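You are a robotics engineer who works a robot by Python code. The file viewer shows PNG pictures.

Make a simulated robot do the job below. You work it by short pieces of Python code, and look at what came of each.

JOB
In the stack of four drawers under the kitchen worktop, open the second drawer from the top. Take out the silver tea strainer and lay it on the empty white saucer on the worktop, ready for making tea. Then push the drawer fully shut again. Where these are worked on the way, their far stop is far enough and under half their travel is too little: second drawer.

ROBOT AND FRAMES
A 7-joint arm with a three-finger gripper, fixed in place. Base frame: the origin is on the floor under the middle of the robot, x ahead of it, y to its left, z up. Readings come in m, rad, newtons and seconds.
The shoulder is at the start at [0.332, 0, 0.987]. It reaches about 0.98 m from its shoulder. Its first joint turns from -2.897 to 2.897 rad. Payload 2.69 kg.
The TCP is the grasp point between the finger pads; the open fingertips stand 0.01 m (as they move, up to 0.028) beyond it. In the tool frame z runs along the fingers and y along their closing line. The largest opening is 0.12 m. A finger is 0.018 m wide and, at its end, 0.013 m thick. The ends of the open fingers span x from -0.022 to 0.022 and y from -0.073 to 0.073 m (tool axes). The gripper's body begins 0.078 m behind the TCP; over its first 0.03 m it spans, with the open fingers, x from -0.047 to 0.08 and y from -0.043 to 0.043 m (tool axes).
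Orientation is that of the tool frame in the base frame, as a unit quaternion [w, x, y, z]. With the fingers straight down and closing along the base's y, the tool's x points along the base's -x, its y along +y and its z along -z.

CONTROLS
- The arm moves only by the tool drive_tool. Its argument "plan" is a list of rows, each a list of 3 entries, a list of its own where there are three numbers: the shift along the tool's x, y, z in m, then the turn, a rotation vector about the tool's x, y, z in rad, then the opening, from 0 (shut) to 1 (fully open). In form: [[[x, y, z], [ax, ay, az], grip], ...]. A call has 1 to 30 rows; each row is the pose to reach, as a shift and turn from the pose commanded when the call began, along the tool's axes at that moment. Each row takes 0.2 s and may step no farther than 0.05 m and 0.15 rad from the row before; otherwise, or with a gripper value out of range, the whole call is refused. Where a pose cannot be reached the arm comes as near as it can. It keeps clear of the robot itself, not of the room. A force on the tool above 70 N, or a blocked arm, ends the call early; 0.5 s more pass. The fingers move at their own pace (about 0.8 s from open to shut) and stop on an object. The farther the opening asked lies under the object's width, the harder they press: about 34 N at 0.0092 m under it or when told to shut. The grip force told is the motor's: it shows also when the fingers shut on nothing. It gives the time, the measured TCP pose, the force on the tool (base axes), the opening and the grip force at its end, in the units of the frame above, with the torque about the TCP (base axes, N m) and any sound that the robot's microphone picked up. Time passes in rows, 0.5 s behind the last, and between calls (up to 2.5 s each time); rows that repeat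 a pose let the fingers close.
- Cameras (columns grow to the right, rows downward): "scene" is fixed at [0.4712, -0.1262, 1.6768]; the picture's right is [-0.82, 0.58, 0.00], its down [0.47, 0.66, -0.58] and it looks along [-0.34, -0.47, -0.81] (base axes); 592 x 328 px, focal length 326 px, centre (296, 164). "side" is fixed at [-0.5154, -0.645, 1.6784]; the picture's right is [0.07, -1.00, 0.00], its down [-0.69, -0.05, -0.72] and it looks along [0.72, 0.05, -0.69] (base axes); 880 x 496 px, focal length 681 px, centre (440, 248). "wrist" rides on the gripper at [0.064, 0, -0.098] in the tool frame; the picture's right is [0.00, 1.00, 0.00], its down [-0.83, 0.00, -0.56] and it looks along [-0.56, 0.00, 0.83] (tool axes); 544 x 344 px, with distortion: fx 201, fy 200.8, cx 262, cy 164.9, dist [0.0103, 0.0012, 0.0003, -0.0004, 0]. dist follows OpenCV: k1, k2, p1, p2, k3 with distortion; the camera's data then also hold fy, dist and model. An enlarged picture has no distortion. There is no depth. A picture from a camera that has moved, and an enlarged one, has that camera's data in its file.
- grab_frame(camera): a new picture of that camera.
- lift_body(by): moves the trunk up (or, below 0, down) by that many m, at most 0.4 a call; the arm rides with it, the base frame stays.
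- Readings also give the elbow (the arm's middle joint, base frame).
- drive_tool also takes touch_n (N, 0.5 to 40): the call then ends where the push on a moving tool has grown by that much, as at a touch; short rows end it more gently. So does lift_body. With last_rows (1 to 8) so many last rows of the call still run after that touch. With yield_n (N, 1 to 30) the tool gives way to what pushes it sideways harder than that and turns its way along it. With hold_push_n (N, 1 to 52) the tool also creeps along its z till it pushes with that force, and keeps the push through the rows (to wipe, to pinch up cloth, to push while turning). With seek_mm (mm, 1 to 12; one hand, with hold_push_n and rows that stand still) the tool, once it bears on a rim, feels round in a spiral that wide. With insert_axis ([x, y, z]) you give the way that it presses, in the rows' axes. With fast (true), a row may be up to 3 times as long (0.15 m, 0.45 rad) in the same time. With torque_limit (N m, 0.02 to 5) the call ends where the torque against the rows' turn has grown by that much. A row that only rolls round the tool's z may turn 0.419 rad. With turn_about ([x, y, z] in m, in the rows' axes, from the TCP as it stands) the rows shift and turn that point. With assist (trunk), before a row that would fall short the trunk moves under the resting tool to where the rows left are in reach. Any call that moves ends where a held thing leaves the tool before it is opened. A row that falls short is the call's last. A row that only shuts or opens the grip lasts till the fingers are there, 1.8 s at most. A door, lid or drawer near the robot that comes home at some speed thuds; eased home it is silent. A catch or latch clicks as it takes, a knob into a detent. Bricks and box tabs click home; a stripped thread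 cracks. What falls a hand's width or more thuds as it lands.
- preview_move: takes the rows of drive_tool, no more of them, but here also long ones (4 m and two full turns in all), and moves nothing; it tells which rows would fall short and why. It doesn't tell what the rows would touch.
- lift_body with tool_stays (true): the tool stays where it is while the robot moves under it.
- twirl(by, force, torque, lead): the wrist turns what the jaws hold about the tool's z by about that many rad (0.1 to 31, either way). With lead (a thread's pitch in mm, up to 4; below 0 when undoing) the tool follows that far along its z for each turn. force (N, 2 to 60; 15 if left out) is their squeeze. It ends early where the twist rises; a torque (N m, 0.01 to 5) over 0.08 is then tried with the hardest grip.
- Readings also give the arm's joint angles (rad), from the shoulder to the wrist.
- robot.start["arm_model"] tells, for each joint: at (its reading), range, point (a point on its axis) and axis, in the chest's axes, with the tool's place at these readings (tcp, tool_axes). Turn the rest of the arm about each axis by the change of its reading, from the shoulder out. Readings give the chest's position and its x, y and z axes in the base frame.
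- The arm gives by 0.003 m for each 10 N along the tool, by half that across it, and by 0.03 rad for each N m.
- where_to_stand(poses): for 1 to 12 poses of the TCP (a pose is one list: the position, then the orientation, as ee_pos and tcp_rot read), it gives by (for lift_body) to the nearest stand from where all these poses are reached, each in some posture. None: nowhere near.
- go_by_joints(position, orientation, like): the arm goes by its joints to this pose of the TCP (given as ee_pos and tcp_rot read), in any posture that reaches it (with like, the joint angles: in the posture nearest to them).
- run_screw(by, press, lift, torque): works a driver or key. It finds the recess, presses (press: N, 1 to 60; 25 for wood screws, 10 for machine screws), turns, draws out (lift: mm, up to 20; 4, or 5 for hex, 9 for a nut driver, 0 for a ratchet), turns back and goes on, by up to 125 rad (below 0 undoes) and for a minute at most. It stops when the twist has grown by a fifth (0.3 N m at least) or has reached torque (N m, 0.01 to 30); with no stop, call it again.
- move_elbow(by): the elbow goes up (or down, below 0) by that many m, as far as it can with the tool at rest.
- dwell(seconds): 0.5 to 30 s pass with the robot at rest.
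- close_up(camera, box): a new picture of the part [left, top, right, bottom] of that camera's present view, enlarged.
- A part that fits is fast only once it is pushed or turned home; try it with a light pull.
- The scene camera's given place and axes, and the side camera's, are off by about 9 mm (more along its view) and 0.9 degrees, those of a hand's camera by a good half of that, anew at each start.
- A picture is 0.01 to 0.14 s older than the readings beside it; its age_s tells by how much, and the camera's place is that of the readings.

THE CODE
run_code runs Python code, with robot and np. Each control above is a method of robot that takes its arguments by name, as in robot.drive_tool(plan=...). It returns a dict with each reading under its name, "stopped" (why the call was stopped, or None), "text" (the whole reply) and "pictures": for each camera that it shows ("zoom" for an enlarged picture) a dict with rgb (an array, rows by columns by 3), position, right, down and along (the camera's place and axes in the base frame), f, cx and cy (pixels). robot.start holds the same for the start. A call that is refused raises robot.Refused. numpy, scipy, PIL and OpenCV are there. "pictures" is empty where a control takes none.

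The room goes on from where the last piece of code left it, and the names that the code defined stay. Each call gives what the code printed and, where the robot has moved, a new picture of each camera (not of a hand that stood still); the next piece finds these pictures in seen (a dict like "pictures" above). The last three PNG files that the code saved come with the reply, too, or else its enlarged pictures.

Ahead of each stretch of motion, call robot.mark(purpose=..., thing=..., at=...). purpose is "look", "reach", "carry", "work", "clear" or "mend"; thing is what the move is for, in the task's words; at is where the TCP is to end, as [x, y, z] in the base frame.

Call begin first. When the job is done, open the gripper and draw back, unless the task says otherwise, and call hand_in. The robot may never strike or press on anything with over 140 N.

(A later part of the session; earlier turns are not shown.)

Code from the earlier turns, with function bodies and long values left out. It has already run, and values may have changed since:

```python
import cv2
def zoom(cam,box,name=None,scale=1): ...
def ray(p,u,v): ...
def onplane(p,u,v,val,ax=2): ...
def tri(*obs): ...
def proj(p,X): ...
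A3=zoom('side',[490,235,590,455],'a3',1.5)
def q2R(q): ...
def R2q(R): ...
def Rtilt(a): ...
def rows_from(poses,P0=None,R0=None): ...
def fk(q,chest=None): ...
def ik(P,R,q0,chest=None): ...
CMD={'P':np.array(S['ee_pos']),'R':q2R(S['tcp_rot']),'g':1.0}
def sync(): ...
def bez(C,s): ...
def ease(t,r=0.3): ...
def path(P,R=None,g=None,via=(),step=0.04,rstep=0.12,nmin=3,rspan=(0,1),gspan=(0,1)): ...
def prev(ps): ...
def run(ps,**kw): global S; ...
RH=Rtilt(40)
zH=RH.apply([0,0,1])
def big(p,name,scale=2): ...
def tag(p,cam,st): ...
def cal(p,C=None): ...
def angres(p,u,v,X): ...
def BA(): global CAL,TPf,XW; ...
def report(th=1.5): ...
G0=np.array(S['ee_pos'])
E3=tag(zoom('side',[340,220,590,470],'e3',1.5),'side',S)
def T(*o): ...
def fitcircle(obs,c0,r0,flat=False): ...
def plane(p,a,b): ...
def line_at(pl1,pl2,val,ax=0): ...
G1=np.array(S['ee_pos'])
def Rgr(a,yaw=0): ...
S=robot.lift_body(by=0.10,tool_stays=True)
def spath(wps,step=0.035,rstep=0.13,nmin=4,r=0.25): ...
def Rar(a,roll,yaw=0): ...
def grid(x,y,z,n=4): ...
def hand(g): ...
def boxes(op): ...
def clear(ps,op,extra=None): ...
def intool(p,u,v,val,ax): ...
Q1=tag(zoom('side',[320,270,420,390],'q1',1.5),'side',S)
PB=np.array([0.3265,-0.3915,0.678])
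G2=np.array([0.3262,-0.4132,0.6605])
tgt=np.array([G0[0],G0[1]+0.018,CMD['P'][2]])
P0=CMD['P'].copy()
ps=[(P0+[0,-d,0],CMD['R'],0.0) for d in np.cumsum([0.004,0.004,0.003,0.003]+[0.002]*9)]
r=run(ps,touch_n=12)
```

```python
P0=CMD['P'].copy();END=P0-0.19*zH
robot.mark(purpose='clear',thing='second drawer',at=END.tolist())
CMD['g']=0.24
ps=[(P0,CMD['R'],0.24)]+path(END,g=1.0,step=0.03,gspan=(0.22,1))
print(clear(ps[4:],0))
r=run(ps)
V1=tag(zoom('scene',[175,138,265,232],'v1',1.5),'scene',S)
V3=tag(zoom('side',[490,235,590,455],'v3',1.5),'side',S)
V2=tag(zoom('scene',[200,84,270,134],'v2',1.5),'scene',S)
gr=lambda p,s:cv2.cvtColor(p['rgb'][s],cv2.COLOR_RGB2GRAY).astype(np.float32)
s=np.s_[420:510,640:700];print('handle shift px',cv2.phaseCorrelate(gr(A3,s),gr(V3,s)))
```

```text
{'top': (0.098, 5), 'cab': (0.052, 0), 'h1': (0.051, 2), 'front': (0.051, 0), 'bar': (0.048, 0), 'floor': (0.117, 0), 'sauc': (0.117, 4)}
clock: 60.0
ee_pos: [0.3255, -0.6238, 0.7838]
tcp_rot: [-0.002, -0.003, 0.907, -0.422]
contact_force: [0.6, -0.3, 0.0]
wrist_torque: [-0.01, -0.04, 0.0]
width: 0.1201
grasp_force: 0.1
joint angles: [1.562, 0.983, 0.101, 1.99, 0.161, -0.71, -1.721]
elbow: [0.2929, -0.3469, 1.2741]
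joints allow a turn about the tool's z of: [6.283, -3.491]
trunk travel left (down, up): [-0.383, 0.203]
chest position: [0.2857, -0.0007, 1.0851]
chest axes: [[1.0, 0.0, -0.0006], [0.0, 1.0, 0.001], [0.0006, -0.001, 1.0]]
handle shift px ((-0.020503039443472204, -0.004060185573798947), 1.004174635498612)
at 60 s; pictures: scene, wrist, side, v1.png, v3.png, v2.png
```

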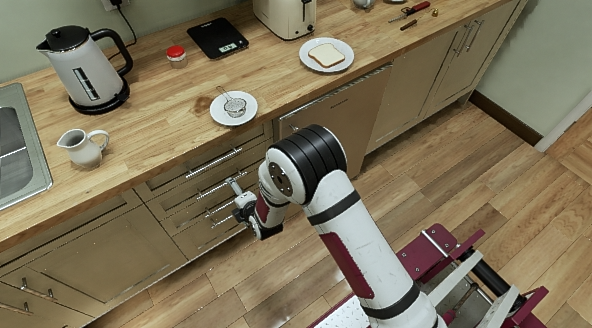

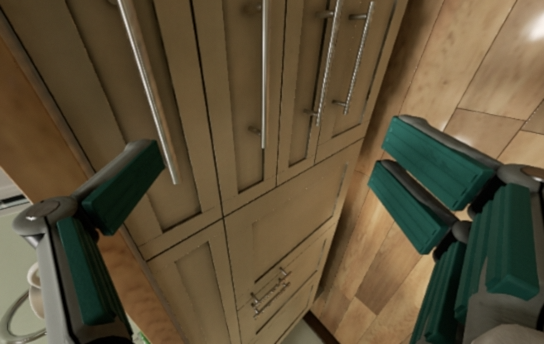

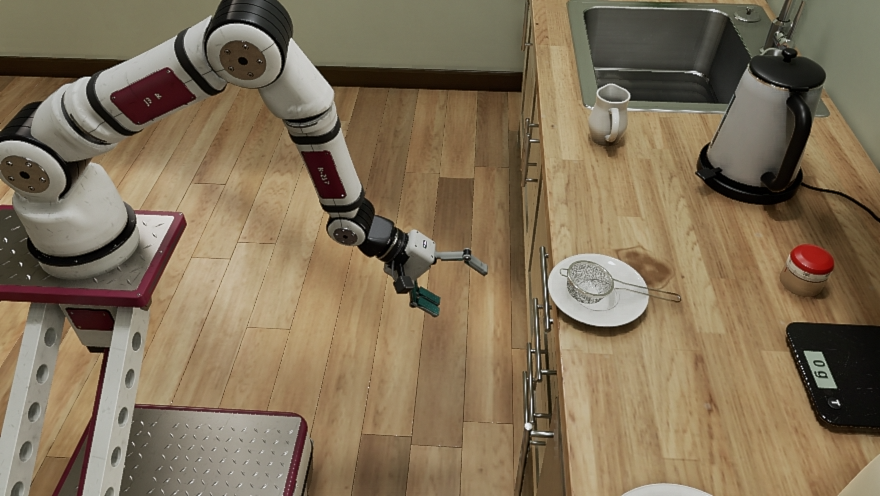

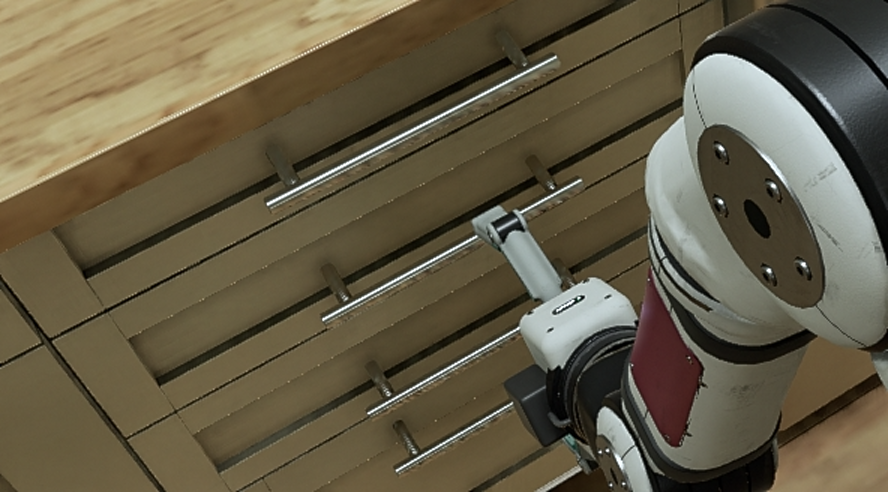

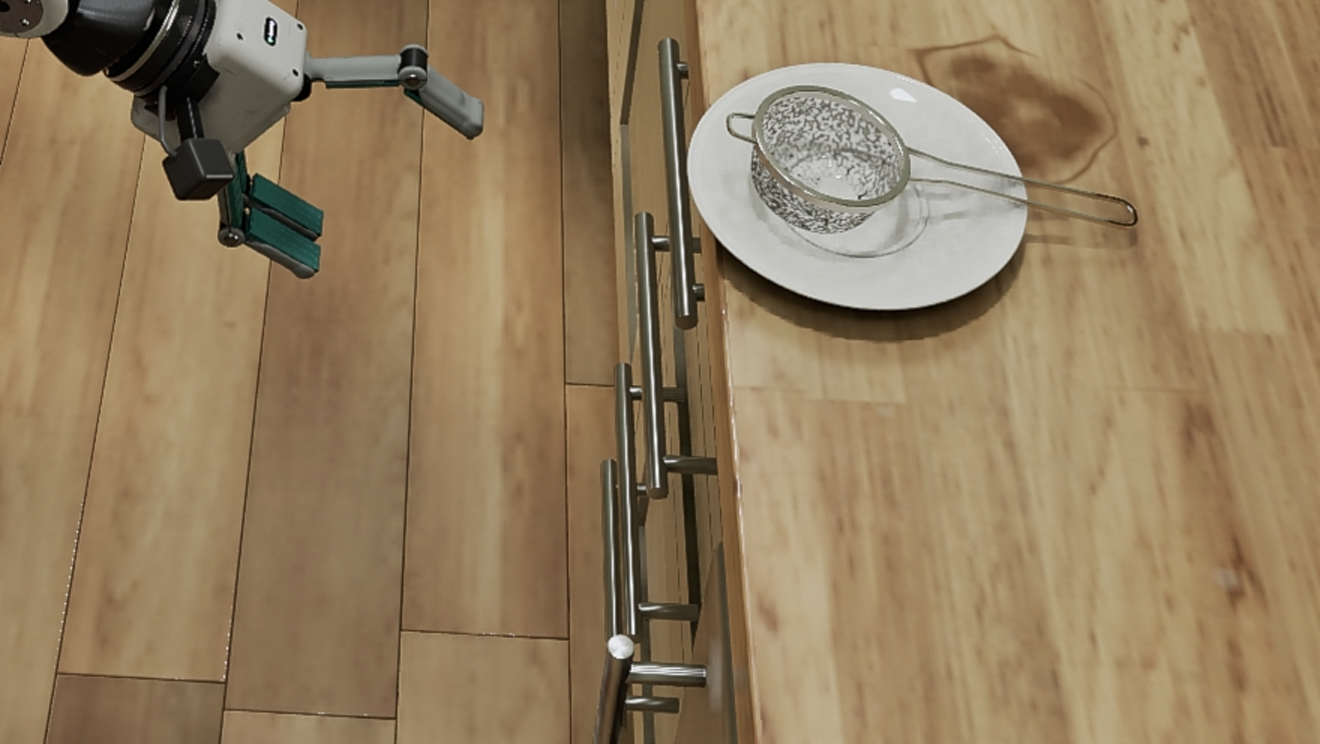

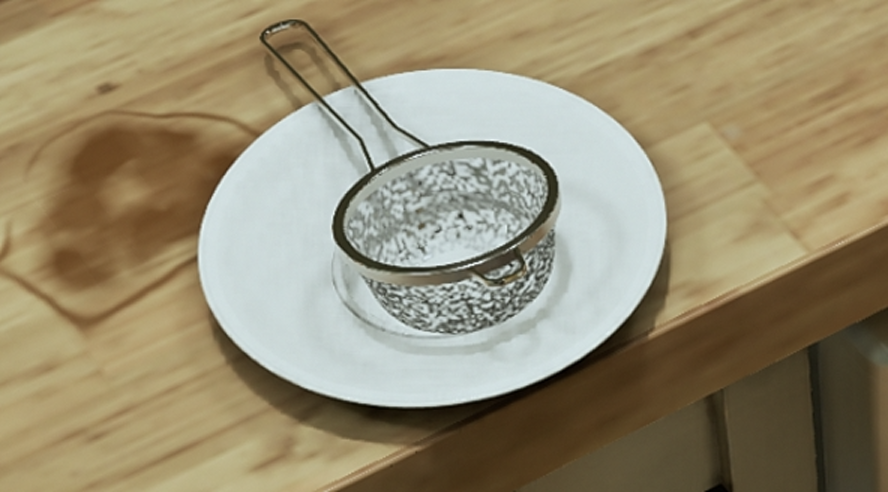

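Request:
hand_in()

```text
Handed in.
```

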